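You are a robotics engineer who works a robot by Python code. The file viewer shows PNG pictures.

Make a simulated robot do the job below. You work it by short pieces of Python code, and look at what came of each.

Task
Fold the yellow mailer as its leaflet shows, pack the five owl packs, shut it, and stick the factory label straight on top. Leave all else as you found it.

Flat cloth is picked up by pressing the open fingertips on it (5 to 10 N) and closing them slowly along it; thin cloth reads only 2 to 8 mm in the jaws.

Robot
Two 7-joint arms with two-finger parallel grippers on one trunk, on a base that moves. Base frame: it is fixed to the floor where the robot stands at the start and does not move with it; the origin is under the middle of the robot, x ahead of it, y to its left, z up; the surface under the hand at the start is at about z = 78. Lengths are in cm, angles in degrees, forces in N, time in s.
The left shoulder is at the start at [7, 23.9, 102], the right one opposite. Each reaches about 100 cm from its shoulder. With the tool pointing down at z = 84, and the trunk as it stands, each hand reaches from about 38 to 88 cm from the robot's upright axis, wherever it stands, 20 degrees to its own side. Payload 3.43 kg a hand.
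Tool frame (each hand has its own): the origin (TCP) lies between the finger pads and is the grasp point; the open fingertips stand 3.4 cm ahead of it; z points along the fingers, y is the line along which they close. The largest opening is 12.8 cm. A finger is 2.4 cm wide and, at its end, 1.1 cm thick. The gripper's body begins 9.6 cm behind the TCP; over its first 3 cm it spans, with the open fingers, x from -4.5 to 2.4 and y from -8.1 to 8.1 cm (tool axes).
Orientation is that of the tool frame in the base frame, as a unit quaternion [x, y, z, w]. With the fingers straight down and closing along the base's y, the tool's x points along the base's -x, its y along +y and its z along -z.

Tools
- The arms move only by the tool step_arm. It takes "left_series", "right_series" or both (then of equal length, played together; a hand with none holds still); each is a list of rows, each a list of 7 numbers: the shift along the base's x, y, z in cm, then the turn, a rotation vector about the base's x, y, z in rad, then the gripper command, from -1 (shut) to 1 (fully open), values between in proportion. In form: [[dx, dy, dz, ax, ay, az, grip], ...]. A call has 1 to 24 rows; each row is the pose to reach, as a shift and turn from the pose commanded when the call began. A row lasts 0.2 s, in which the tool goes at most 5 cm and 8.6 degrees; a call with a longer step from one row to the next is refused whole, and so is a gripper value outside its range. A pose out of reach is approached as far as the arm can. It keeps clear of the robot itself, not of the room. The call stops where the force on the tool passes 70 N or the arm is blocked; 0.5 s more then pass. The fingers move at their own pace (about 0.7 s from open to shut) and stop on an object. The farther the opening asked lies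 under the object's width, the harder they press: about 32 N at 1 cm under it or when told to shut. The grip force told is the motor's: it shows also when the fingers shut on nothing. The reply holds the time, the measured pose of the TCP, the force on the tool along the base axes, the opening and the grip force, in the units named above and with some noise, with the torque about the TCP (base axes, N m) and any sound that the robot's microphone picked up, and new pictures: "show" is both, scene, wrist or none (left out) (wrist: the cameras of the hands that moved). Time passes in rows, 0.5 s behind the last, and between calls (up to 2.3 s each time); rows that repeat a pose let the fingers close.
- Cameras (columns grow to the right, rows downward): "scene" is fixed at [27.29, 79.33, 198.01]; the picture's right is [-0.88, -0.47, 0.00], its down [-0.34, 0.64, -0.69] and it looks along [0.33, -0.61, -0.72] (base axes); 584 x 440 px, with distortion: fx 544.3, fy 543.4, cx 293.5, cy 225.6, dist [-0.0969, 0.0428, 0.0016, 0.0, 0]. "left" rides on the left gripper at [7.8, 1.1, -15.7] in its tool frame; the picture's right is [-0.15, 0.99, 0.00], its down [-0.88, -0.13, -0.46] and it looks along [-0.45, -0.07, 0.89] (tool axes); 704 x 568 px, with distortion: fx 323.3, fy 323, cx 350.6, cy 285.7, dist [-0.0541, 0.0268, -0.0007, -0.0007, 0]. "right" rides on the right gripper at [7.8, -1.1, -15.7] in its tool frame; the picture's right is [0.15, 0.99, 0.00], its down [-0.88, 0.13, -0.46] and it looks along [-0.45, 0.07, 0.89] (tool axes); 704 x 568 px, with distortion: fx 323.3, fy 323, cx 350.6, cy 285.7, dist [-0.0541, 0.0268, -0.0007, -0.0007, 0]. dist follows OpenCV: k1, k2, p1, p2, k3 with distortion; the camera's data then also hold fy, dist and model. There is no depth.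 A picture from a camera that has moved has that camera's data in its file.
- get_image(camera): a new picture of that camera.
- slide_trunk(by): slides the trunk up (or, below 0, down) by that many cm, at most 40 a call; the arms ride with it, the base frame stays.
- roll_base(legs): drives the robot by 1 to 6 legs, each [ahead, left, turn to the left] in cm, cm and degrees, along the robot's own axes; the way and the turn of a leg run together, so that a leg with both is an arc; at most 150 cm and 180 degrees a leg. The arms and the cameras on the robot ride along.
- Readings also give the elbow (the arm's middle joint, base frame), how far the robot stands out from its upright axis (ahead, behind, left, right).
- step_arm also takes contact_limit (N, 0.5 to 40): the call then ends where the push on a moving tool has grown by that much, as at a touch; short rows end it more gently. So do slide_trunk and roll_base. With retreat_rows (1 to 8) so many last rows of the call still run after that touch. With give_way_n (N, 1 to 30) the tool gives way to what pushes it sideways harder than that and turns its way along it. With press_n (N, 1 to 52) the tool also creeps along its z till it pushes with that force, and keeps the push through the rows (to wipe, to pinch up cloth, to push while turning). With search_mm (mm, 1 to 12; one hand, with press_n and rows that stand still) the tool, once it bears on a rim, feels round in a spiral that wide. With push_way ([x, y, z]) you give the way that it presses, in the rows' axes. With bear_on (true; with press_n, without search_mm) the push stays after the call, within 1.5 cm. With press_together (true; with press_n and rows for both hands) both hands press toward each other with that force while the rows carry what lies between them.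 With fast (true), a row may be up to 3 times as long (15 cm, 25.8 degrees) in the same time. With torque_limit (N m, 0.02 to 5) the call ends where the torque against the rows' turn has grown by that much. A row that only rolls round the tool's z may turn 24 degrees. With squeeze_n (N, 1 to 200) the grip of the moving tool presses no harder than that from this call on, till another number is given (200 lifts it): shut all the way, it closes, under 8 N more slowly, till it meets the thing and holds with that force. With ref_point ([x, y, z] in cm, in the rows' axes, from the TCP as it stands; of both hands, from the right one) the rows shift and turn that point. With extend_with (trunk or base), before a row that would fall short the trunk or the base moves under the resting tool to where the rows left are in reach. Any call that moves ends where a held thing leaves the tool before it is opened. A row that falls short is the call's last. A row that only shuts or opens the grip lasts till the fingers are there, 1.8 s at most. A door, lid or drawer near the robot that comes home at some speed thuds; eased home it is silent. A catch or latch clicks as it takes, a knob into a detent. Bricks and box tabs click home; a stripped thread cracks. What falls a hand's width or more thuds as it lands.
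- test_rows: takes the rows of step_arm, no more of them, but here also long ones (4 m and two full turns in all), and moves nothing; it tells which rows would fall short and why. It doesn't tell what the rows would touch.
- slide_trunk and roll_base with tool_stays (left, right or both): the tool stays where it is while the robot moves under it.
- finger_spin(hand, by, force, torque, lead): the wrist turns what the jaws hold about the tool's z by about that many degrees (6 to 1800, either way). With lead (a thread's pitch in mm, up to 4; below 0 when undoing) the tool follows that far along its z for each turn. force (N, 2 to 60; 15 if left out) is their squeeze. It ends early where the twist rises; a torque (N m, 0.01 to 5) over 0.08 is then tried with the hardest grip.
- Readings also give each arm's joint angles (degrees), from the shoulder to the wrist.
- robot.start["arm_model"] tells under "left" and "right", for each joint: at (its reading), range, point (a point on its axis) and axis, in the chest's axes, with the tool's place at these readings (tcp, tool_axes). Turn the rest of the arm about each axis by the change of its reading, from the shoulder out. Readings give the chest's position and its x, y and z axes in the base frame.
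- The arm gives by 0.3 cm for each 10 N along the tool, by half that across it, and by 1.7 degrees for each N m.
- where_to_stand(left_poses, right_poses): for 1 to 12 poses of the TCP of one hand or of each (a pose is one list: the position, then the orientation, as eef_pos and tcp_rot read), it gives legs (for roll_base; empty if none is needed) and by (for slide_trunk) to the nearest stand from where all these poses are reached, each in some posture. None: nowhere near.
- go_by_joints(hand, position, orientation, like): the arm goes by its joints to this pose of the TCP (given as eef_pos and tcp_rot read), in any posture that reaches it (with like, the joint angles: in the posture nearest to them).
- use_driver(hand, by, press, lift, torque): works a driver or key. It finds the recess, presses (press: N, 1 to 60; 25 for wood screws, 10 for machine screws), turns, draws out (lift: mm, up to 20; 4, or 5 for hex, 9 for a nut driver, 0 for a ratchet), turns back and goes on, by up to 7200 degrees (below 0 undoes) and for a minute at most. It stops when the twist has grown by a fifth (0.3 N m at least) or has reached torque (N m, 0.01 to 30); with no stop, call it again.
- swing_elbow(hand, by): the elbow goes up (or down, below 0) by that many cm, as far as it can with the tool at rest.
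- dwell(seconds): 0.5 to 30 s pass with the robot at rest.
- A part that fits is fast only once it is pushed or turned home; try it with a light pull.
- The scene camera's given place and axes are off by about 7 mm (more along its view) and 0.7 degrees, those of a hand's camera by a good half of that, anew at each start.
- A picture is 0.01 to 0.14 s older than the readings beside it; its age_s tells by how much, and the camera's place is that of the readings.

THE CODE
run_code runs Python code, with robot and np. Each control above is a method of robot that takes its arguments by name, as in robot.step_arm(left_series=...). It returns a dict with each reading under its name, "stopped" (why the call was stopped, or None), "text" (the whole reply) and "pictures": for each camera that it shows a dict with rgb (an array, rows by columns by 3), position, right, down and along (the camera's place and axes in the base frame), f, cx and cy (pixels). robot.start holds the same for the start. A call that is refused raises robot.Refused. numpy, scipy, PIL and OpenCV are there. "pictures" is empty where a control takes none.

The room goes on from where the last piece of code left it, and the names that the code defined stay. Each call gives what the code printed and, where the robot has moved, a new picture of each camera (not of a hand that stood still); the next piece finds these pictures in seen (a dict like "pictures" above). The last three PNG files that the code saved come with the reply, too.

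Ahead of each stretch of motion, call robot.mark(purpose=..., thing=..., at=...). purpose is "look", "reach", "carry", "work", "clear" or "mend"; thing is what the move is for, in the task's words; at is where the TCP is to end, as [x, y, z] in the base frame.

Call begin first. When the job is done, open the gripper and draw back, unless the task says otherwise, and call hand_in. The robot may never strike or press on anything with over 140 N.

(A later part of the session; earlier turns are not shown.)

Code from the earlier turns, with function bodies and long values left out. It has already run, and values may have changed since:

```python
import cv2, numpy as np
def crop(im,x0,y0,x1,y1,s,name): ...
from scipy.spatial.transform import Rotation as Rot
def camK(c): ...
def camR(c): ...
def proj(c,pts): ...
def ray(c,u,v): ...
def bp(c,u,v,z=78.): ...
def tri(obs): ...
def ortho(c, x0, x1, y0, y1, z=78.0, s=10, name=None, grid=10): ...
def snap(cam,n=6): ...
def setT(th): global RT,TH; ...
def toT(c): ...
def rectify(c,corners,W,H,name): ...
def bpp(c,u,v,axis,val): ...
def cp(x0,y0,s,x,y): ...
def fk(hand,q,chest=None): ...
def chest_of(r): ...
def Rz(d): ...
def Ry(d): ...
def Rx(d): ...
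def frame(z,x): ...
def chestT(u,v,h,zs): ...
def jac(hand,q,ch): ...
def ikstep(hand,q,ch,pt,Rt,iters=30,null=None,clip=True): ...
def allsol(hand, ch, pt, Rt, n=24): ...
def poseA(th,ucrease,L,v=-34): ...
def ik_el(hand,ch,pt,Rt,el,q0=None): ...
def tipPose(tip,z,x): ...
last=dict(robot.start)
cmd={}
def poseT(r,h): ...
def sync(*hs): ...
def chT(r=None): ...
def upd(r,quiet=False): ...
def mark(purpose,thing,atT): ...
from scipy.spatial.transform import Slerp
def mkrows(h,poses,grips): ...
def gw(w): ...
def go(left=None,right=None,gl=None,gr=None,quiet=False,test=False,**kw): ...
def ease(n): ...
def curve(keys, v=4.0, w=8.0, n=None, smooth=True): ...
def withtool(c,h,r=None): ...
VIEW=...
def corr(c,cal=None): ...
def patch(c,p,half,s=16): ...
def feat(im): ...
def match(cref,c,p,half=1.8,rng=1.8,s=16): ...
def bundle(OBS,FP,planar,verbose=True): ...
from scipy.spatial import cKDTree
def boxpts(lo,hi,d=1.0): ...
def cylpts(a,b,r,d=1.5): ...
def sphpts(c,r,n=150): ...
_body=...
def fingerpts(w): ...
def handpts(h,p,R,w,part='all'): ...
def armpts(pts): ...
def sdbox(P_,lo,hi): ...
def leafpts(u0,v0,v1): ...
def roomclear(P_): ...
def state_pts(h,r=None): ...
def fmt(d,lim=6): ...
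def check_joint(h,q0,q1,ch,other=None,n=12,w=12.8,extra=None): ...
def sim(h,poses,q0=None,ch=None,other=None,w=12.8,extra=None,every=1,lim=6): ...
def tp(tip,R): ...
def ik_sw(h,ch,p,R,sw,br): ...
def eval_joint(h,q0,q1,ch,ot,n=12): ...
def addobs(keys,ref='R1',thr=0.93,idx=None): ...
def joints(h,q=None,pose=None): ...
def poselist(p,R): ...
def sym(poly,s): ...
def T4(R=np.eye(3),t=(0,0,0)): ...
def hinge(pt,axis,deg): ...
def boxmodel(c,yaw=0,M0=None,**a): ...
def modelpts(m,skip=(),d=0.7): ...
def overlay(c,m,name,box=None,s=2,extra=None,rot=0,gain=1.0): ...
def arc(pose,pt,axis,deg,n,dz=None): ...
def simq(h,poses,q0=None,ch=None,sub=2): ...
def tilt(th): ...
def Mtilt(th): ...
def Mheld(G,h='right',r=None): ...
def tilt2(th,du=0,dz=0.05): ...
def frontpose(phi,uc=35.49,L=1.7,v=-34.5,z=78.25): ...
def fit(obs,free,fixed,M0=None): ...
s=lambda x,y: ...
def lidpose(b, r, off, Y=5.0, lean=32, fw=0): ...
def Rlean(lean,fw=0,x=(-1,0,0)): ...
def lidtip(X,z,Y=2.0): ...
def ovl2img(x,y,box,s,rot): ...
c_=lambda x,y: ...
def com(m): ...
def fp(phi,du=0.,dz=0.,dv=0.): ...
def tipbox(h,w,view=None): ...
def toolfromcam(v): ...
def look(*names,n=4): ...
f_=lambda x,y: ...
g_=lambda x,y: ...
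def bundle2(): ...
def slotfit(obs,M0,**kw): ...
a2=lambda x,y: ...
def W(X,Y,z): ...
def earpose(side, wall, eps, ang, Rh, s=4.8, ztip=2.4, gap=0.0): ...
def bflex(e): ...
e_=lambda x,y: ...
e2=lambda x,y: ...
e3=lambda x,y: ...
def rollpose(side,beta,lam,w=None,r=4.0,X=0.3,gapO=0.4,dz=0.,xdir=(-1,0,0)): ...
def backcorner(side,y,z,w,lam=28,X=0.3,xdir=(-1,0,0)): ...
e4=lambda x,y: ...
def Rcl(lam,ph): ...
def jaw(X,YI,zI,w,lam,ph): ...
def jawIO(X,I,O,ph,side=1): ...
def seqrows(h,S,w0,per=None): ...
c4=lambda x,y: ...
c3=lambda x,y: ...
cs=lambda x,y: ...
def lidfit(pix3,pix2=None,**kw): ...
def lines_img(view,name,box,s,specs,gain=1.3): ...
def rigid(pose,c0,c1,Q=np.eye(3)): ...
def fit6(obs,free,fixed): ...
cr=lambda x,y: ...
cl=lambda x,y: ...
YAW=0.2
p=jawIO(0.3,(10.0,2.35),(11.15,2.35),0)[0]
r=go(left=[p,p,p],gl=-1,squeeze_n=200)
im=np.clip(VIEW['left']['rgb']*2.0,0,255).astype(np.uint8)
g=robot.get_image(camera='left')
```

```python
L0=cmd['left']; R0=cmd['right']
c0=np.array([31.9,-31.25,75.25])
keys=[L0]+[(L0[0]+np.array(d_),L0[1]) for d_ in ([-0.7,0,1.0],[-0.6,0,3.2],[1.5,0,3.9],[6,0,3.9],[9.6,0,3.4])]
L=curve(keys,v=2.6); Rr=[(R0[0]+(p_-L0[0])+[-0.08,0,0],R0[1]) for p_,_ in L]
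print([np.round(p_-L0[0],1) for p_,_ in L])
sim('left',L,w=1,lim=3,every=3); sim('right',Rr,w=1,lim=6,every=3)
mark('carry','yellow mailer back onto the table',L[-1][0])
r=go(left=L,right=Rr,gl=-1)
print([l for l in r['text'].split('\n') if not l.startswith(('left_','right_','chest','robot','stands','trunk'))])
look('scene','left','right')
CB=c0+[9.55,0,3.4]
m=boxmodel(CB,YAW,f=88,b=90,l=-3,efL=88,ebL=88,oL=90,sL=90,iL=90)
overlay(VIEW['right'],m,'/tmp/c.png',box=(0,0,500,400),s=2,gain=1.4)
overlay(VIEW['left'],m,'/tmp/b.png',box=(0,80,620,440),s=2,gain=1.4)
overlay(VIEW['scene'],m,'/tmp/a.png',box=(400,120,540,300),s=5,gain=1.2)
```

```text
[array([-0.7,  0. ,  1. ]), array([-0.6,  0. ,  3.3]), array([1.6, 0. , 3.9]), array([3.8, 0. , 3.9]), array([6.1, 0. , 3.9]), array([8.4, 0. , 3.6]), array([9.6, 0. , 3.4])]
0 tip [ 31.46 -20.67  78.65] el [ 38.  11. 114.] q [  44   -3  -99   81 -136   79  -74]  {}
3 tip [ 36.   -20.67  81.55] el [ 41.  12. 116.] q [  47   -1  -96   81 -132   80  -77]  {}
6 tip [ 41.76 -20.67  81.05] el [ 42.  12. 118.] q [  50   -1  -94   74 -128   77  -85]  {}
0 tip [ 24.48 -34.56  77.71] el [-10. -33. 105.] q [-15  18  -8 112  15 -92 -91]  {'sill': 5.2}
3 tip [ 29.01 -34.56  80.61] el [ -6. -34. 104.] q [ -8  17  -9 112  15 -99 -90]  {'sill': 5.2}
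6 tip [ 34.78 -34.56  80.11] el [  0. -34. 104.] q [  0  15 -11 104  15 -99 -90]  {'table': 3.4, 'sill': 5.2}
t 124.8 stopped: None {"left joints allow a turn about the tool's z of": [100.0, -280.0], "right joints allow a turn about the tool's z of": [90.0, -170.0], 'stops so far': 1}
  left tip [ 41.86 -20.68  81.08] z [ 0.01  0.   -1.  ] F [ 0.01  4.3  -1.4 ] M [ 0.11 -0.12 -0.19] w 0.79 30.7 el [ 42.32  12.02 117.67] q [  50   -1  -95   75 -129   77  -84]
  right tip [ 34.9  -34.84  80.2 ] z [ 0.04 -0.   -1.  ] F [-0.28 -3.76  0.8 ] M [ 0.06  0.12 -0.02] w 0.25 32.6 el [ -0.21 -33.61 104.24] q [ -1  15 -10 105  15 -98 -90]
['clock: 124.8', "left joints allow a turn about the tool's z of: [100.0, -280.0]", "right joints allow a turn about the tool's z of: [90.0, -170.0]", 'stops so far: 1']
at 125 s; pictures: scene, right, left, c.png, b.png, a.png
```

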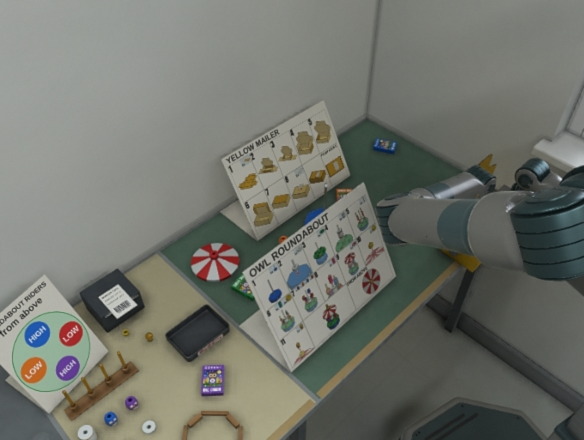

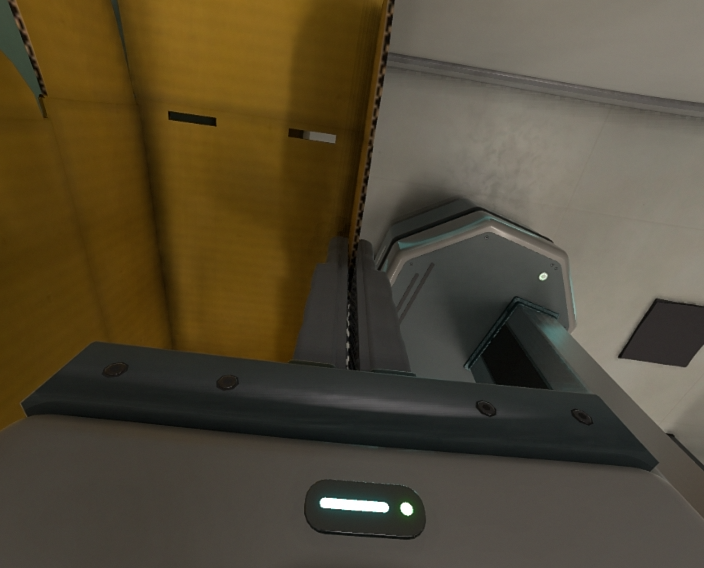

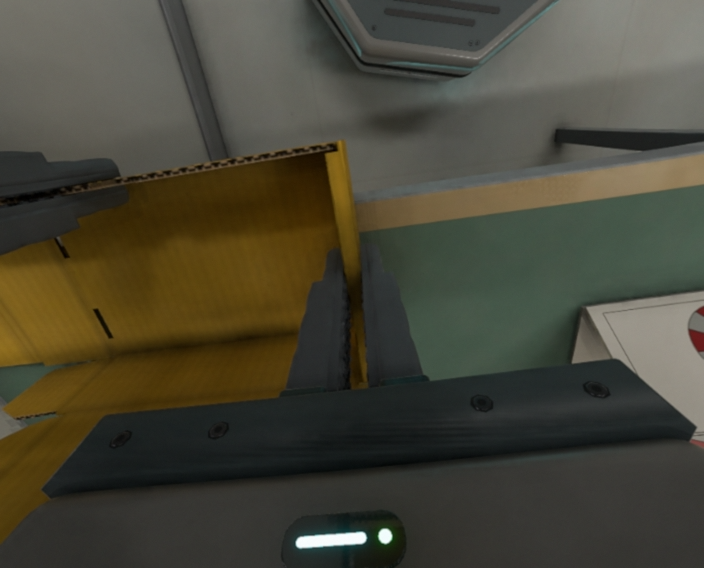

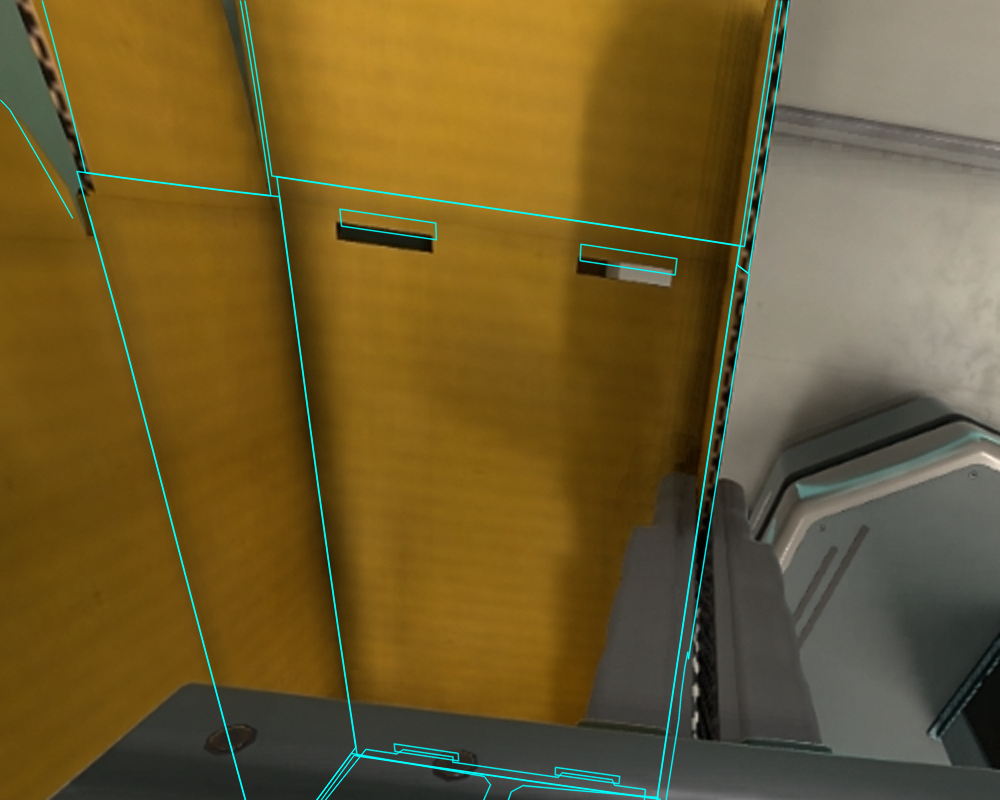

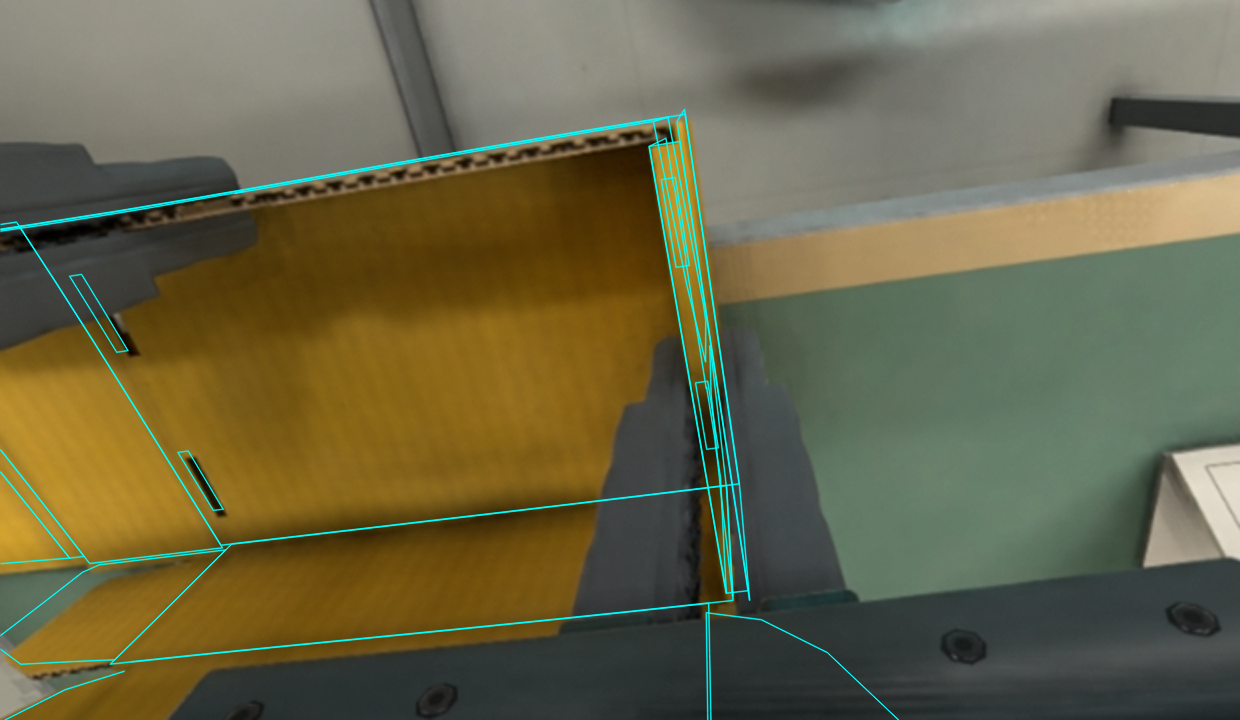

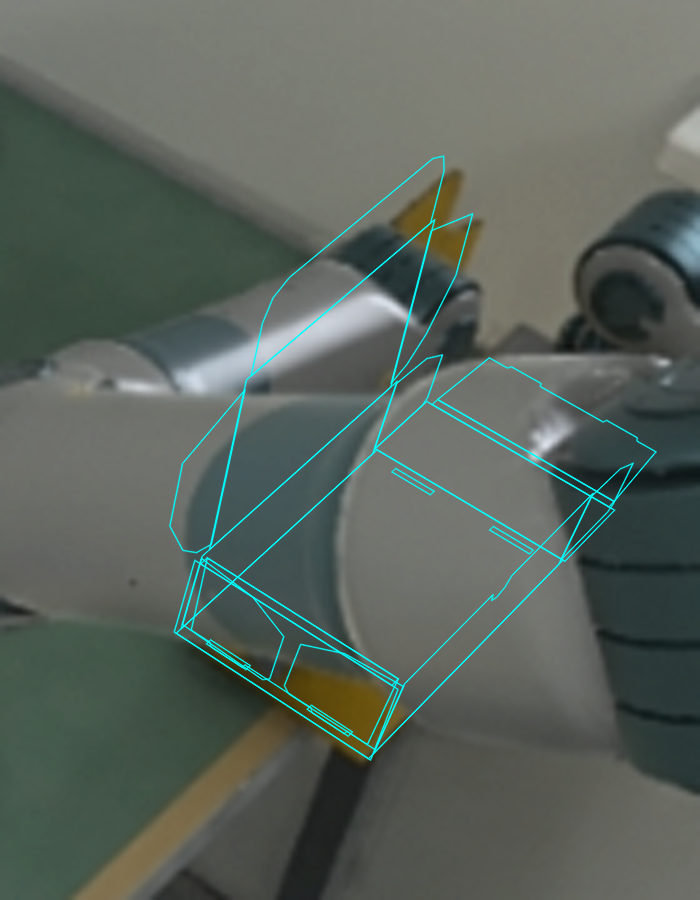

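```python
def snd(r): print('SOUND:',[l for l in r['text'].split('\n') if not l.startswith(('left_','right_','chest','robot','stands','trunk','clock','stops so far','left joints','right joints'))])
L0=cmd['left']; R0=cmd['right']
dz=[0.3,0.55,0.8,1.05,1.3,1.5]
L=[(L0[0]+[0,0.1,-z_],L0[1]) for z_ in dz]; Rr=[(R0[0]+[0,0,-min(z_,0.25)],R0[1]) for z_ in dz]
mark('work','yellow mailer: left tabs into their slots',L[-1][0])
r=go(left=L,right=Rr,gl=-1,squeeze_n=16,contact_limit=35); snd(r)
look('scene','left','right')
im=np.clip(VIEW['left']['rgb']*1.7,0,255).astype(np.uint8)
crop(im,230,120,440,420,4,'/tmp/c.png')
```

```text
t 126.4 stopped: None {"left joints allow a turn about the tool's z of": [100.0, -280.0], "right joints allow a turn about the tool's z of": [90.0, -170.0], 'stops so far': 1}
  left tip [ 42.15 -20.57  80.73] z [ 0.  0. -1.] F [ 2.46  3.19 25.5 ] M [ 0.36  0.07 -0.2 ] w 0.88 18.7 el [ 41.94  11.74 117.73] q [  50   -1  -95   73 -129   76  -85]
  right tip [ 34.78 -34.77  80.03] z [ 0.03  0.   -1.  ] F [ 2.61 -0.96  3.7 ] M [-0.12  0.42 -0.24] w 0.29 17.0 el [  0.14 -33.51 103.99] q [ -1  15 -10 104  15 -99 -90]
SOUND: []
at 126 s; pictures: scene, left, c.png
```

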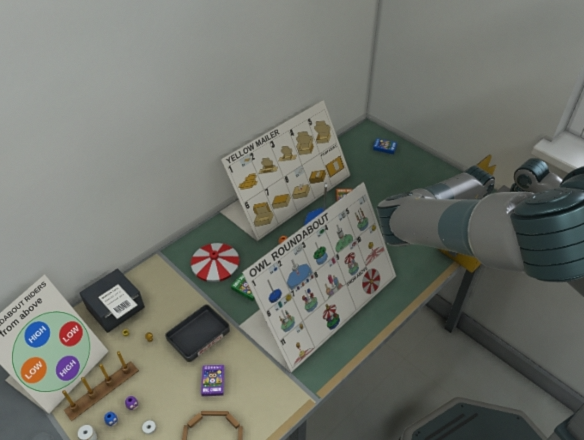

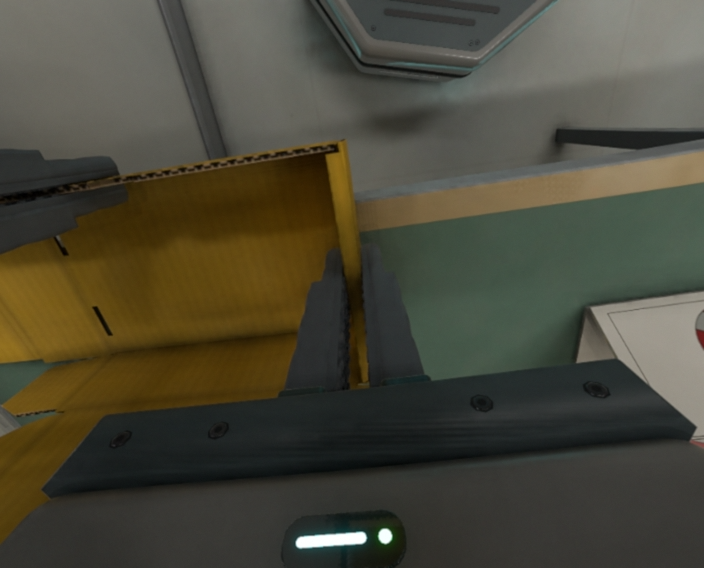

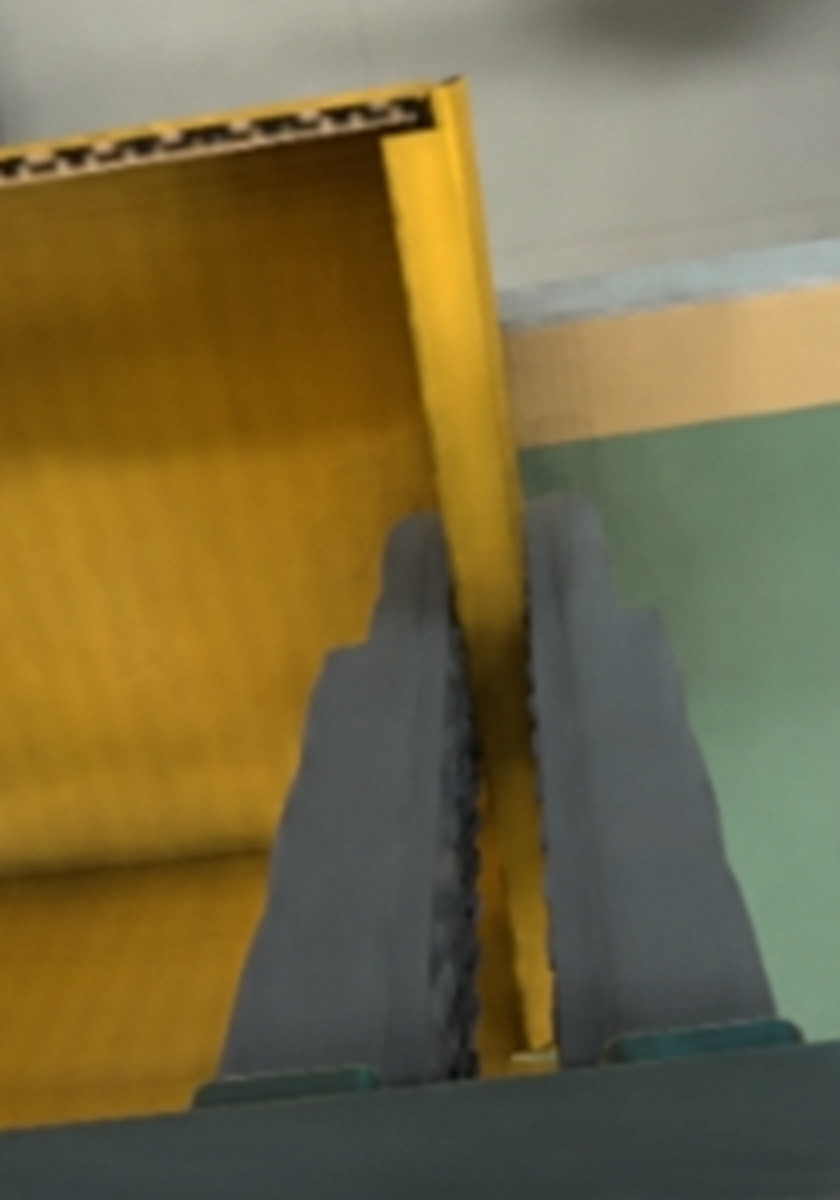

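```python
L0=cmd['left']; R0=cmd['right']
p1=(L0[0]+[0,-0.1,0.8],L0[1]); p2=(L0[0]+[0,-0.35,1.15],L0[1]); p3=(L0[0]+[0,-0.75,1.15],L0[1])
mark('work','yellow mailer: check that the left wall holds',p3[0])
r=go(left=[p1,p2,p3,p3],right=[R0],gl=[-1,gw(1.5),gw(2.4),gw(2.4)],gr=-1,squeeze_n=200); snd(r)
look('scene','left','right')
im=np.clip(VIEW['left']['rgb']*1.7,0,255).astype(np.uint8)
crop(im,230,120,440,420,4,'/tmp/c.png')
crop(VIEW['right']['rgb'],0,60,360,180,4,'/tmp/a.png')
```

```text
t 127.8 stopped: None {"left joints allow a turn about the tool's z of": [100.0, -280.0], "right joints allow a turn about the tool's z of": [90.0, -170.0], 'stops so far': 1}
  left tip [ 41.83 -21.41  80.69] z [-0.  0. -1.] F [ 0.18  3.41 -0.5 ] M [ 0.04  0.03 -0.06] w 2.48 2.1 el [ 41.84  11.06 117.58] q [  50   -2  -95   72 -128   77  -85]
  right tip [ 34.88 -34.73  80.08] z [ 0.05  0.   -1.  ] F [ 0.2 -1.3  3.1] M [ 0.19 -0.09  0.  ] w 0.26 32.2 el [ -0.45 -33.4  103.85] q [ -1  15 -10 105  15 -98 -90]
SOUND: []
at 128 s; pictures: scene, left, c.png, a.png
```

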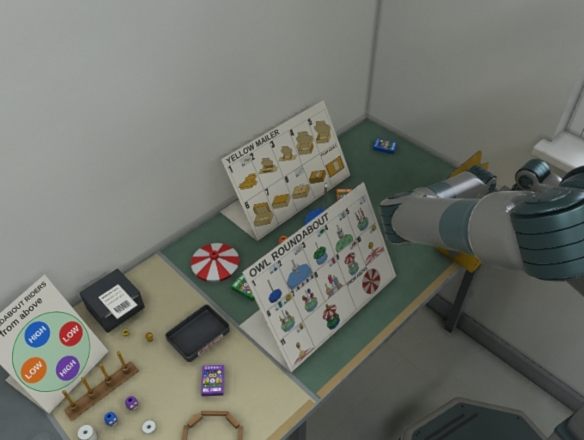

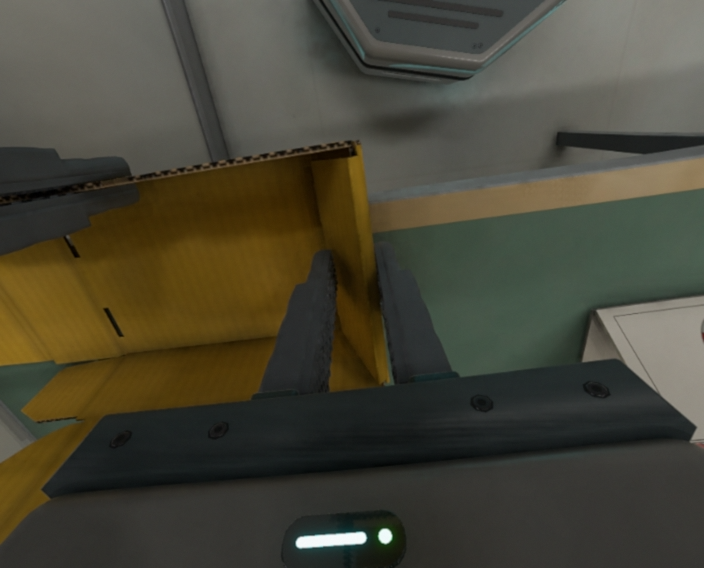

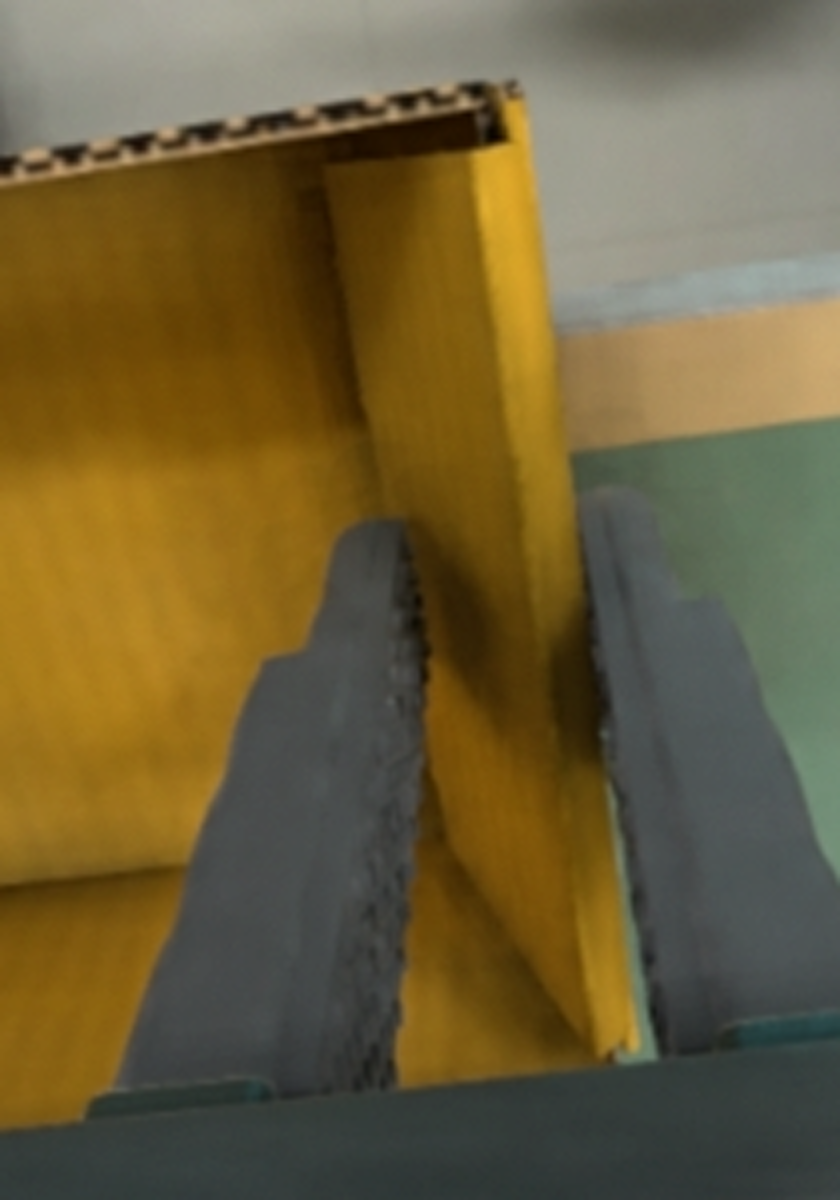

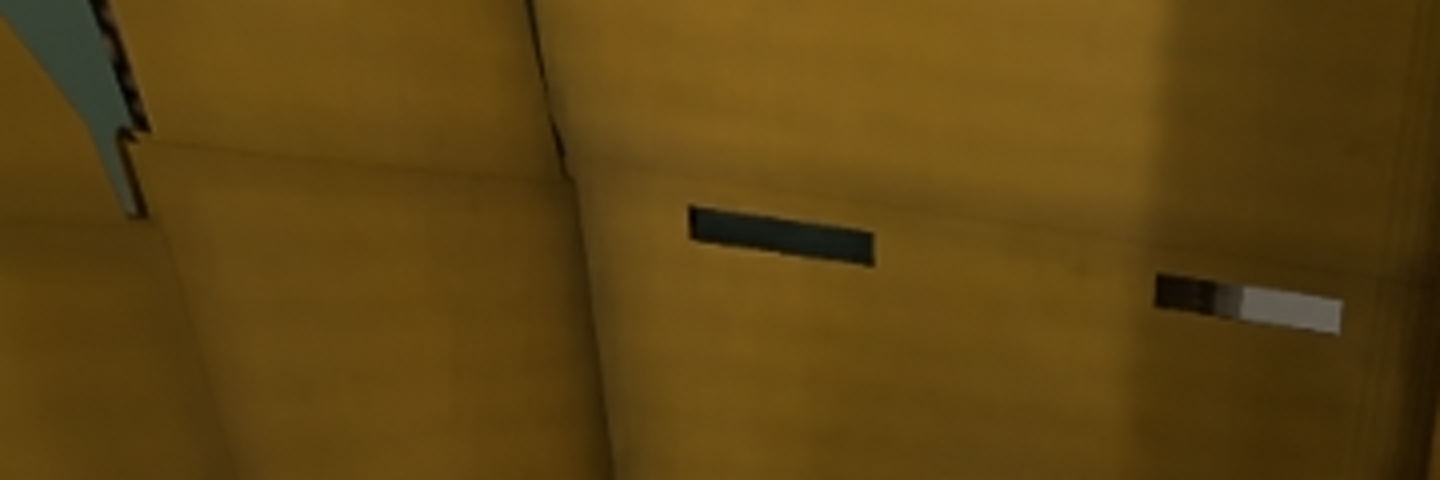

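```python
L0=cmd['left']
c1=[(L0[0]+[0,dv_,dz_],L0[1]) for dv_,dz_ in ((0.3,0),(0.6,0),(0.75,0),(0.8,-0.1))]
mark('work','yellow mailer: left tabs into their slots',c1[-1][0]-[0,0,2.4])
rows=c1+[(L0[0]+[0,0.8,-z_],L0[1]) for z_ in (0.5,0.9,1.3,1.7,2.0,2.3,2.6)]
r=go(left=rows,gl=[gw(1.8),gw(1.0),-1]); snd(r)
look('scene','left','right')
im=np.clip(VIEW['left']['rgb']*1.7,0,255).astype(np.uint8)
crop(im,230,120,440,420,4,'/tmp/c.png')
crop(VIEW['right']['rgb'],0,60,360,180,4,'/tmp/a.png')
```

```text
t 130.6 stopped: None {"left joints allow a turn about the tool's z of": [90.0, -280.0], 'stops so far': 1}
  left tip [ 41.91 -20.58  79.77] z [ 0.01 -0.   -1.  ] F [-3.05 10.68 40.3 ] M [ 0.21 -0.02 -0.21] w 0.86 27.8 el [ 41.85  11.12 117.53] q [  49   -2  -95   71 -129   75  -86]
  right tip [ 34.71 -34.71  80.06] z [ 0.04 -0.   -1.  ] F [ 0.51 -5.29  5.5 ] M [ 0.53  0.15 -0.12] w 0.24 31.7 el [  0.06 -33.57 103.95] q [ -1  15 -10 104  15 -98 -90]
SOUND: []
at 131 s; pictures: scene, left, c.png, a.png
```

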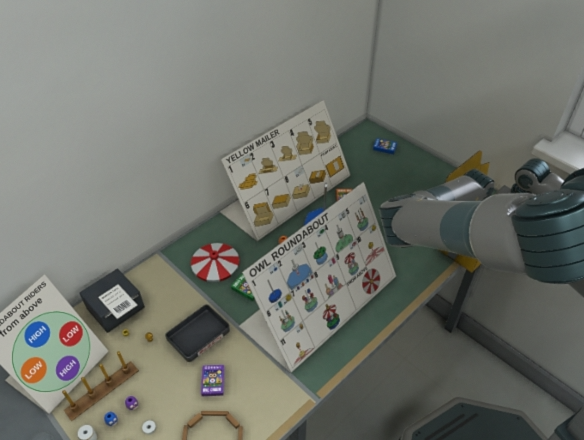

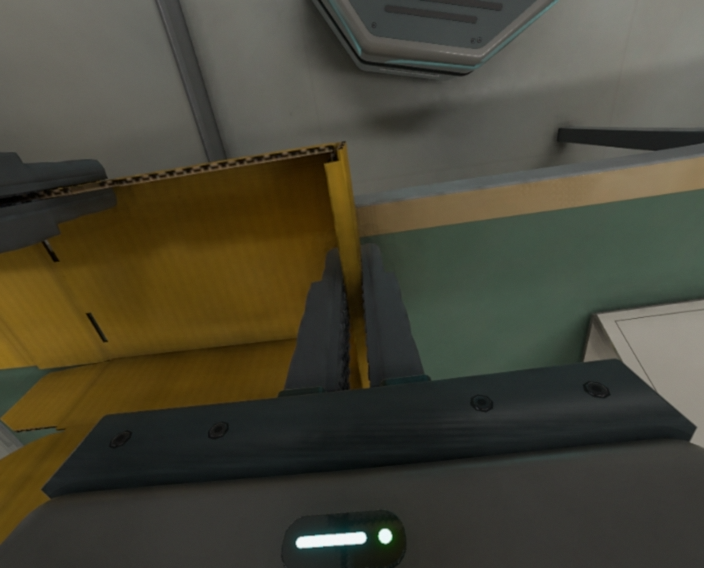

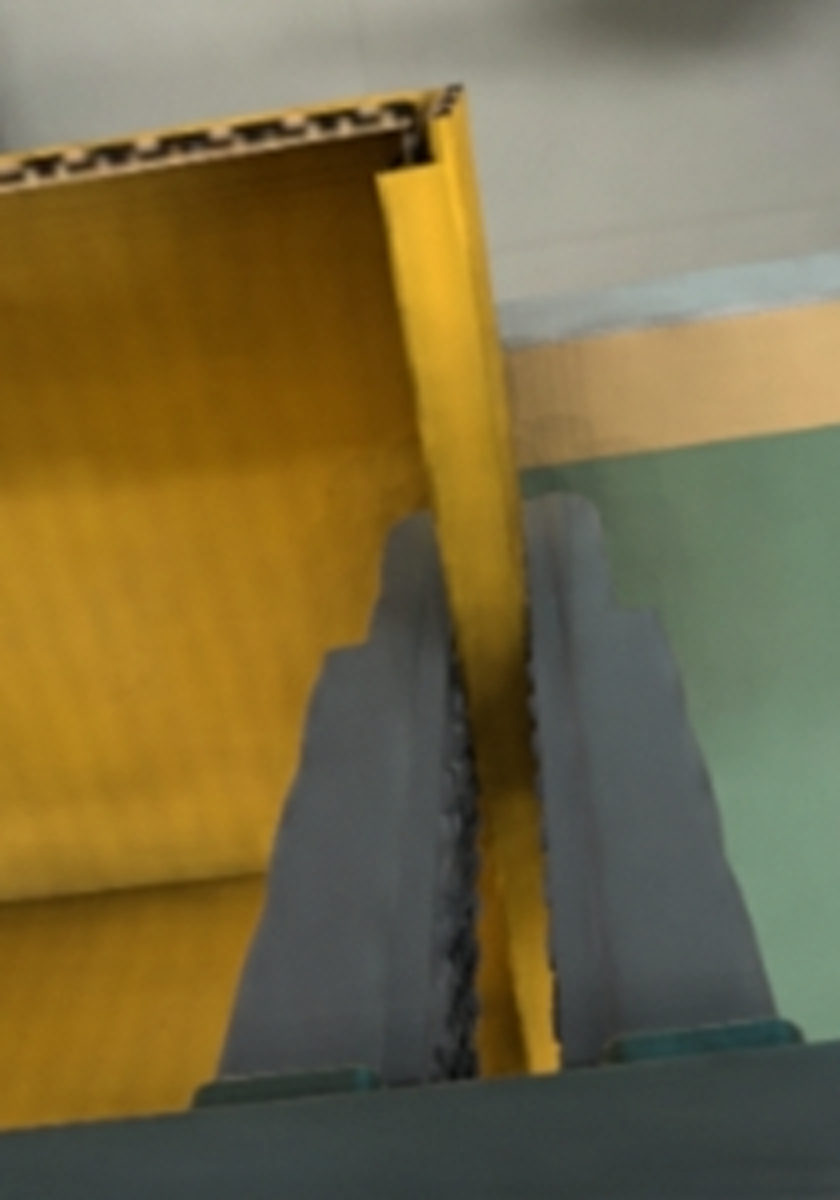

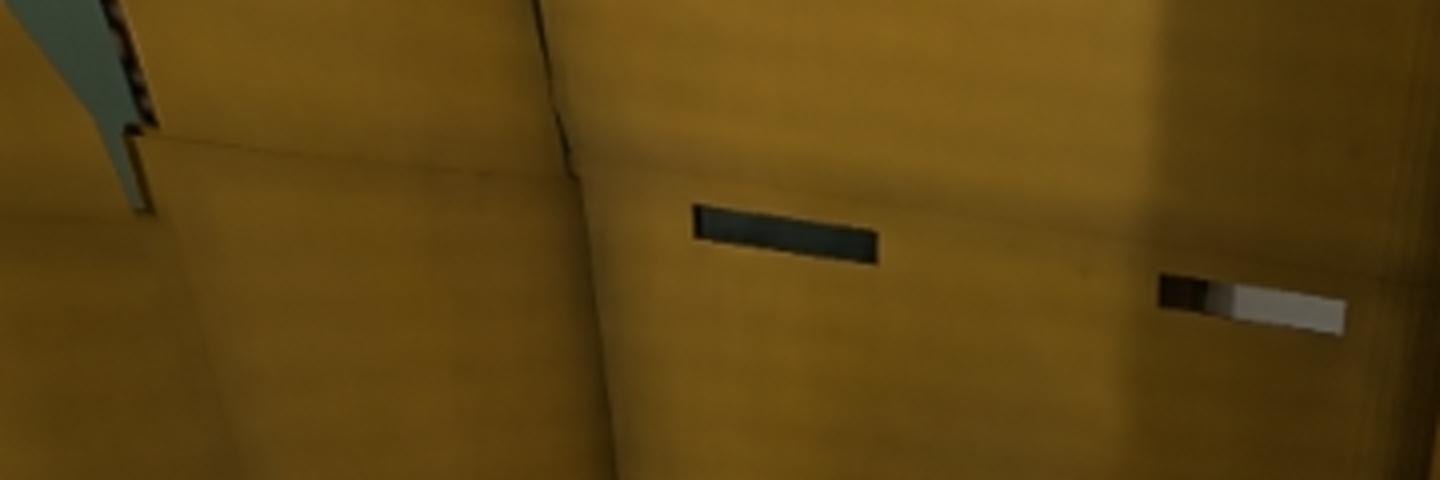

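```python
cr=lambda x,y: cp(0,60,4,x,y); cl=lambda x,y: cp(230,120,4,x,y)
obs=[('right','slotR3.52',2,cr(693,204)),('right','slotR3.52',3,cr(877,231)),('right','slotR-3.52',2,cr(1158,273)),('right','slotR-3.52',3,cr(1345,300)),
('right','back',0,cr(574,176)),('right','back',3,cr(138,134)),('right','ebR',5,cr(158,128)),('right','lid',0,cr(151,213))]
m,d=fit6(obs,dict(u=41.5,v=-31,yaw=0.3,pitch=0,b=86),dict(l=-3,oL=90,z=78.33,f=88))
m,d=fit6(obs,dict(u=41.5,v=-31,yaw=0.3,b=86),dict(l=-3,oL=90,z=78.33,f=88))
p,R=poseT(last,'right'); print('right hand lean',np.degrees(np.arcsin(R[0,2])))
im=np.clip(VIEW['left']['rgb']*2.0,0,255).astype(np.uint8)
crop(im,305,130,365,190,16,'/tmp/b.png')
```

```text
{'u': 41.51, 'v': -30.96, 'yaw': -0.47, 'pitch': 1.85, 'b': 85.88} res [-0.4 -0.7 -0.3 -0.4 -0.  -0.1  0.3  0.6  0.6  0.2 -0.9 -0.9 -1.2  1.2  2.1  0.1]
{'u': 41.48, 'v': -30.96, 'yaw': -0.55, 'b': 85.6} res [-1.2 -0.8 -0.1 -0.4  1.   0.   1.3  0.7 -1.  -0.1 -0.9 -0.8 -1.3  1.2  2.1  0.4]
right hand lean 2.5461453251171964
at 131 s; pictures: b.png
```

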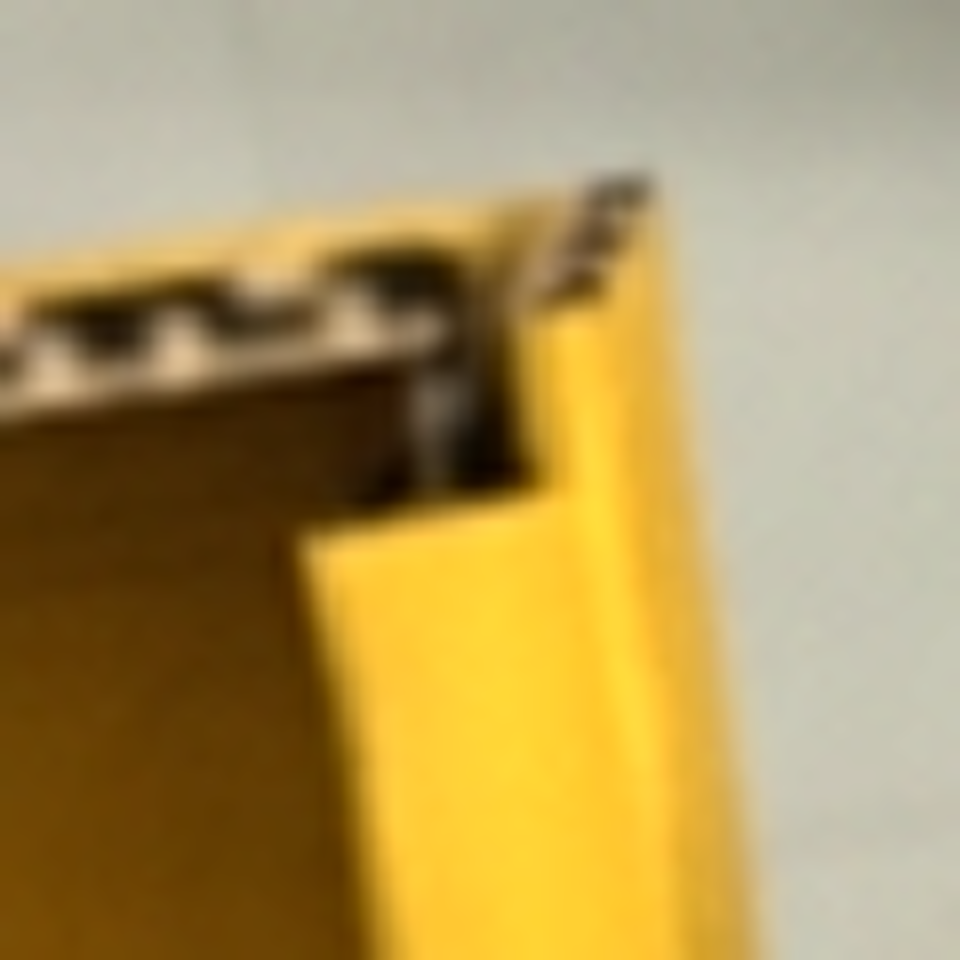

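```python
print(_body.min(0),_body.max(0),len(_body))
for z0 in (-10,-13,-16,-20,-24,-28):
    s_=_body[np.abs(_body[:,2]-z0)<0.8]
    if len(s_): print(z0,s_[:,:2].min(0),s_[:,:2].max(0))
CB=np.array([41.5,-31.0,78.33]); YAW=-0.4
othL=state_pts('left'); tL=cKDTree(othL)
mb=boxmodel(CB,YAW,f=87,b=86,l=-3,efL=90,ebL=90,oL=90,sL=90,iL=90); tB=cKDTree(modelpts(mb))
def Rdir(az,lean,roll=0):
    # hand's top leans toward azimuth az (deg, 0=+u), camera on the lower side
    up=np.array([np.cos(np.radians(az))*np.sin(np.radians(lean)),np.sin(np.radians(az))*np.sin(np.radians(lean)),np.cos(np.radians(lean))])
    R=frame(-up,[np.cos(np.radians(az)),np.sin(np.radians(az)),-1e-3]); return R@Rz(roll)
res=[]
for az in (-100,-115,-130,-145):
  for lean in (40,48,56):
    for roll in (-30,-15,0,15,30):
        R=Rdir(az,lean,roll); ps=tp(W(-3.8,10.0,7.2),R)
        hp=handpts('right',*ps,0.0); bd=handpts('right',*ps,0.0,'body')
        path=curve([cmd['right'],(cmd['right'][0]+[0,0,6],cmd['right'][1]),(ps[0]+[0,-2,2],R),ps])
        els,qs,es=simq('right',path,sub=1); pts=fk('right',qs[-1],chT())[2]; A=np.concatenate([hp,armpts(pts)]); d=roomclear(A)
        res.append((az,lean,roll,tL.query(np.concatenate([bd,armpts(pts)]))[0].min(),tB.query(bd)[0].min(),d['sill'],es.max(),np.round(els[-1]),np.round(qs[-1])))
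for x in res:
    if x[3]>1.5: print(x[:3],np.round(x[3:7],1),x[7],x[8])
```

```text
[ -6.25  -8.1  -29.86] [ 6.26  8.1  -9.6 ] 904
-10 [-4.5 -8.1] [2.4 8.1]
-13 [-4.5 -8.1] [3.  8.1]
-16 [-4.5 -6.5] [3.  6.5]
-20 [-5.49 -5.  ] [5.05 5.29]
-24 [-6.25 -6.19] [6.26 6.28]
-28 [-4.46 -5.12] [4.94 4.72]
(-115, 48, 0) [1.5 5.7 5.1 0. ] [ -0. -23. 103.] [ -4.  -1.  15. 101.  49. -98. -87.]
(-115, 48, 15) [1.5 7.1 5.1 0. ] [  1. -20. 103.] [  -3.   -5.   20.  101.   45. -102.  -76.]
(-115, 56, -30) [1.6 3.3 3.  0. ] [ -3. -28. 103.] [  -6.    7.    9.   96.   64.  -89. -117.]
(-115, 56, -15) [2.1 3.2 3.  0. ] [ -1. -25. 103.] [  -5.    3.   14.   96.   60.  -93. -105.]
(-115, 56, 0) [2.2 3.4 3.  0. ] [ -0. -23. 103.] [ -4.  -1.  18.  96.  56. -98. -92.]
(-115, 56, 15) [2.6 5.4 3.  0. ] [  1. -21. 103.] [  -2.   -4.   23.   96.   52. -102.  -80.]
(-115, 56, 30) [3. 4. 3. 0.] [  3. -19. 103.] [  -1.   -8.   28.   96.   48. -105.  -68.]
(-130, 48, -15) [1.7 7.8 7.9 0. ] [ -5. -21. 103.] [-11.  -2.  13. 108.  47. -86. -92.]
(-130, 48, 0) [1.8 7.8 7.9 0. ] [ -3. -18. 103.] [-10.  -6.  18. 108.  45. -90. -81.]
(-130, 56, -30) [2.3 5.6 6.1 0. ] [ -7. -23. 103.] [ -13.    2.   12.  103.   60.  -79. -110.]
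(-130, 56, -15) [3.3 6.2 6.1 0. ] [ -5. -21. 103.] [-12.  -2.  17. 103.  57. -84. -99.]
(-130, 56, 0) [3.5 6.2 6.1 0. ] [ -4. -18. 103.] [-10.  -6.  22. 103.  54. -88. -87.]
(-130, 56, 15) [2.5 4.5 6.1 0. ] [ -2. -16. 103.] [ -8. -10.  27. 103.  50. -93. -75.]
(-145, 48, -30) [ 1.8  9.5 10.2  0. ] [-10. -19. 104.] [-18.  -3.   9. 113.  43. -71. -94.]
(-145, 48, -15) [ 1.6  9.1 11.6  0. ] [ -8. -15. 104.] [-17.  -8.  14. 113.  41. -76. -84.]
(-145, 56, -30) [ 3.4  8.5 10.4  0. ] [-11. -19. 104.] [ -19.   -3.   12.  109.   54.  -67. -103.]
(-145, 56, -15) [ 3.3  7.8 10.4  0. ] [ -9. -15. 104.] [-18.  -8.  18. 109.  52. -72. -93.]
(-145, 56, 0) [ 2.8  6.5 10.4  0. ] [ -7. -12. 104.] [-16. -13.  23. 109.  50. -77. -82.]
(-145, 56, 15) [ 1.8  5.6 10.4  0. ] [ -4. -10. 105.] [-14. -17.  28. 109.  48. -82. -71.]
at 131 s; pictures: none, as the robot has not moved
```

```python
for roll in (-12,12):
    R=Rdir(-130,54,roll); y=R[:,1]*np.sign(R[1,1]); print(roll,'edge dir toward outside',y)
Rp=Rdir(-130,54,-12); y=Rp[:,1]*np.sign(Rp[1,1])
if y[2]<0: Rp=Rdir(-130,54,12)
def edgepose(E,R): return tp(np.array(E)-1.2*R[:,0],R)
pre=edgepose(W(-4.0,10.1,7.6),Rp)
R0=cmd['right']; L0=cmd['left']
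up=(R0[0]+[0,0,5.3],R0[1]); Rm=Slerp([0,1],Rot.from_matrix([R0[1],Rp]))(0.6).as_matrix()
path=[R0,R0]+curve([R0,up,tp(W(-5.8,3.5,9.6),Rm),pre],v=3.5)
print(len(path))
q=sim('right',path,other=othL,extra=modelpts(mb),w=1.5,lim=4)
```

```text
-12 edge dir toward outside [-0.83  0.54 -0.17]
12 edge dir toward outside [-0.67  0.72  0.17]
14
0 tip [ 34.78 -34.56  79.86] el [  0. -33. 104.] q [  0  15 -11 104  15 -98 -90]  {'table': 3.0, 'other': 1.4, 'box': 0.6}
1 tip [ 34.78 -34.56  79.86] el [  0. -33. 104.] q [  0  15 -11 104  15 -98 -90]  {'table': 3.0, 'other': 1.4, 'box': 0.6}
2 tip [ 34.78 -34.56  81.71] el [  0. -34. 104.] q [   0   15  -10  106   15 -101  -90]  {'other': 1.4, 'box': 0.6}
3 tip [ 34.78 -34.56  85.07] el [  1. -34. 104.] q [   1   16  -10  111   16 -107  -89]  {'other': 2.9, 'box': 0.6}
4 tip [ 34.86 -33.99  85.9 ] el [  1. -33. 104.] q [   0   14   -5  112   21 -107  -87]  {'sill': 3.7, 'box': 1.2}
5 tip [ 34.99 -32.97  86.54] el [  0. -32. 104.] q [   0   12    0  112   25 -107  -85]  {'sill': 2.8, 'box': 1.6}
6 tip [ 35.14 -31.64  87.05] el [  0. -30. 103.] q [  -1   10    4  112   29 -107  -83]  {'sill': 2.2, 'box': 2.0}
7 tip [ 35.33 -30.13  87.46] el [ -0. -29. 103.] q [  -2    7    8  113   32 -106  -81]  {'sill': 1.8, 'other': 3.7, 'box': 2.5}
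8 tip [ 35.55 -28.57  87.77] el [ -1. -27. 103.] q [  -3    5   12  113   36 -105  -79]  {'sill': 2.1, 'other': 2.9, 'box': 2.5}
9 tip [ 35.8  -27.07  87.97] el [ -1. -25. 103.] q [  -5    2   15  112   39 -104  -77]  {'sill': 2.9, 'other': 2.5, 'box': 2.6}
10 tip [ 36.27 -25.43  87.93] el [ -1. -22. 103.] q [  -6   -1   18  111   42 -101  -75]  {'other': 2.4, 'box': 2.6}
11 tip [ 36.95 -23.59  87.66] el [ -2. -20. 103.] q [ -7  -5  21 110  44 -98 -75]  {'other': 2.1, 'box': 2.3}
12 tip [ 37.75 -21.62  87.19] el [ -2. -17. 103.] q [ -8  -8  23 108  47 -95 -74]  {'other': 1.1, 'box': 2.0}
13 tip [ 38.21 -20.5   86.88] el [ -2. -16. 103.] q [ -8 -10  24 107  48 -93 -74]  {'other': 0.8, 'box': 1.5}
at 131 s; pictures: none, as the robot has not moved
```

```python
L1=(L0[0]+[0,0.25,1.55],L0[1])
for az,lean,roll in ((-120,54,12),(-122,56,10),(-125,56,10),(-125,58,8),(-130,58,8),(-120,58,10),(-125,56,4)):
    Rp=Rdir(az,lean,roll); y=Rp[:,1]*np.sign(Rp[1,1]); out=[]
    for z in (7.6,6.2):
        ps=edgepose(W(-4.1,10.1,z),Rp)
        els,qs,es=simq('right',curve([R0,ps]),sub=1); pts=fk('right',qs[-1],chT())[2]
        bd=np.concatenate([handpts('right',*ps,0,'body'),armpts(pts)]); fg=handpts('right',*ps,0,'fingers')
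        out+=[tL.query(bd)[0].min(),tL.query(fg)[0].min(),roomclear(bd)['sill'],tB.query(bd)[0].min()]
    print(az,lean,roll,np.round(out,1),'slope',round(np.degrees(np.arctan2(y[2],y[1]))))
```

```text
-120 54 12 [2.5 1.3 4.9 7.2 2.  1.3 4.9 5.8] slope 16
-122 56 10 [2.9 1.3 4.8 6.9 2.5 1.3 4.8 5.5] slope 13
-125 56 10 [2.6 1.3 5.4 6.7 2.7 1.3 5.4 5.3] slope 13
-125 58 8 [3.2 1.4 5.  6.5 3.1 1.4 5.  5.1] slope 11
-130 58 8 [2.8 1.3 6.2 6.3 3.1 1.4 6.2 4.9] slope 10
-120 58 10 [2.9 1.4 4.  6.5 2.7 1.4 4.  5.1] slope 14
-125 56 4 [3.  1.5 5.5 7.3 2.6 1.5 5.5 5.9] slope 5
at 131 s; pictures: none, as the robot has not moved
```

```python
Rp=Rdir(-126,58,8); pre=edgepose(W(-4.1,10.1,7.6),Rp)
sl=Slerp([0,1],Rot.from_matrix([R0[1],Rp]))
Rz1=Rz(-22)@R0[1]
keys=[R0,(R0[0]+[0,0.2,5.2],R0[1]),tp(W(-6.5,-1.0,9.6),Rdir(-124,22,22)),tp(W(-5.4,4.5,10.0),Rdir(-126,45,12)),pre]
path=[R0]+curve(keys,v=3.6,w=8.2)
q=sim('right',path,other=othL,extra=modelpts(mb),w=1.5,lim=5)
```

```text
0 tip [ 34.78 -34.56  79.86] el [  0. -33. 104.] q [  0  15 -11 104  15 -98 -90]  {'table': 3.0, 'other': 1.4, 'box': 0.6}
1 tip [ 34.78 -34.5   81.76] el [  0. -34. 104.] q [   0   15  -10  106   15 -101  -90]  {'table': 4.5, 'other': 1.4, 'box': 0.6}
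2 tip [ 34.78 -34.34  85.1 ] el [  1. -34. 104.] q [   1   15  -10  111   16 -107  -89]  {'other': 2.8, 'box': 0.6}
3 tip [ 34.77 -34.04  85.8 ] el [  1. -33. 104.] q [   1   13   -6  112   18 -108  -85]  {'sill': 4.4, 'other': 3.7, 'box': 1.2}
4 tip [ 34.76 -33.76  86.39] el [  1. -31. 103.] q [   1   11   -2  112   19 -110  -80]  {'sill': 3.6, 'other': 4.5, 'box': 1.7}
5 tip [ 34.75 -33.48  86.87] el [  1. -30. 103.] q [   0    9    2  113   20 -111  -76]  {'sill': 3.0, 'box': 2.1}
6 tip [ 34.76 -33.2   87.26] el [  2. -29. 103.] q [   0    7    6  113   20 -111  -72]  {'sill': 2.7, 'box': 2.4}
7 tip [ 34.78 -32.9   87.55] el [  2. -27. 103.] q [   0    5    9  113   21 -112  -68]  {'sill': 2.6, 'box': 2.6}
8 tip [ 34.84 -32.56  87.76] el [  2. -26. 103.] q [   0    2   13  114   22 -112  -64]  {'sill': 2.7, 'box': 2.7}
9 tip [ 34.93 -32.18  87.89] el [  2. -24. 103.] q [  -1    0   16  114   22 -111  -60]  {'sill': 3.1, 'box': 2.7}
10 tip [ 35.13 -31.54  88.  ] el [  2. -23. 103.] q [  -1   -2   20  114   26 -110  -60]  {'sill': 2.8, 'box': 2.7}
11 tip [ 35.47 -30.04  88.15] el [  1. -22. 103.] q [  -3   -3   23  113   33 -107  -64]  {'sill': 2.6, 'other': 4.6, 'box': 2.9}
12 tip [ 35.86 -27.96  88.27] el [  0. -21. 103.] q [  -4   -4   25  112   40 -105  -69]  {'sill': 3.2, 'other': 3.5, 'box': 3.0}
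13 tip [ 36.36 -25.51  88.26] el [ -1. -19. 103.] q [  -5   -6   26  109   46 -102  -74]  {'sill': 2.9, 'other': 2.8, 'box': 2.9}
14 tip [ 37.39 -22.25  87.46] el [ -1. -18. 103.] q [ -6  -8  27 105  51 -98 -80]  {'sill': 4.2, 'other': 1.3, 'box': 2.3}
15 tip [ 37.98 -20.46  86.94] el [ -1. -17. 103.] q [ -7  -9  26 103  53 -96 -83]  {'other': 0.8, 'box': 1.5}
at 131 s; pictures: none, as the robot has not moved
```

```python
keys=[R0,(R0[0]+[0,0.6,5.2],R0[1]),tp(W(-7.0,0.6,9.4),Rdir(-128,22,24)),tp(W(-6.0,5.6,9.6),Rdir(-128,45,12)),pre]
path=[R0]+curve(keys,v=3.6,w=8.2)
els,qs,es=simq('right',path,sub=1)
cl_=[]
for (p_,R_),q_ in zip(path,qs):
    A=np.concatenate([handpts('right',p_,R_,0.5),armpts(fk('right',q_,chT())[2])]); cl_.append((roomclear(A)['sill'],tL.query(A)[0].min()))
cl_=np.array(cl_); print(np.round(cl_.T,1))
if cl_[:,0].min()>3.2 and cl_[3:,1].min()>1.0:
    mark('work','yellow mailer: ease the left press',L1[0])
    Lr=[(L0[0]+(L1[0]-L0[0])*f,L0[1]) for f in (0.5,1.0)]
    r=go(left=Lr,gl=-1,quiet=True)
    gs=[gw(2.0)]*4+[gw(1.0),-1]
    mark('reach','yellow mailer: top of the left wall',pre[0])
    r=go(right=path,gr=gs); snd(r)
    look('scene','left','right')
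    crop(np.clip(VIEW['right']['rgb']*1.5,0,255).astype(np.uint8),100,100,600,420,2,'/tmp/a.png')
    crop(np.clip(VIEW['left']['rgb']*1.7,0,255).astype(np.uint8),230,120,440,420,4,'/tmp/c.png')
```

```text
[[5.2 5.3 5.7 5.1 4.5 4.1 3.9 4.  4.2 4.7 5.5 5.4 5.  4.9 4.1 4.5 5.2]
 [1.4 1.2 2.4 3.1 3.7 4.3 4.8 5.  4.5 4.1 3.7 3.9 4.3 4.  3.9 2.1 1.2]]
t 136.7 stopped: None {"right joints allow a turn about the tool's z of": [20.0, -110.0], 'stops so far': 1}
  left tip [ 41.88 -20.41  79.69] z [ 0.  0. -1.] F [ 1.53 -1.51  3.8 ] M [ 0.05 -0.02 -0.01] w 0.85 26.6 el [ 41.99  12.   117.84] q [  49   -1  -96   73 -129   75  -84]
  right tip [ 37.88 -20.7   86.89] z [ 0.5   0.68 -0.53] F [-0.71 -0.75  0.5 ] M [ 0.01 -0.05 -0.03] w 0.03 23.5 el [ -2.61 -18.43 102.73] q [ -9  -7  23 104  55 -93 -80]
SOUND: []
at 137 s; pictures: scene, right, a.png, c.png
```

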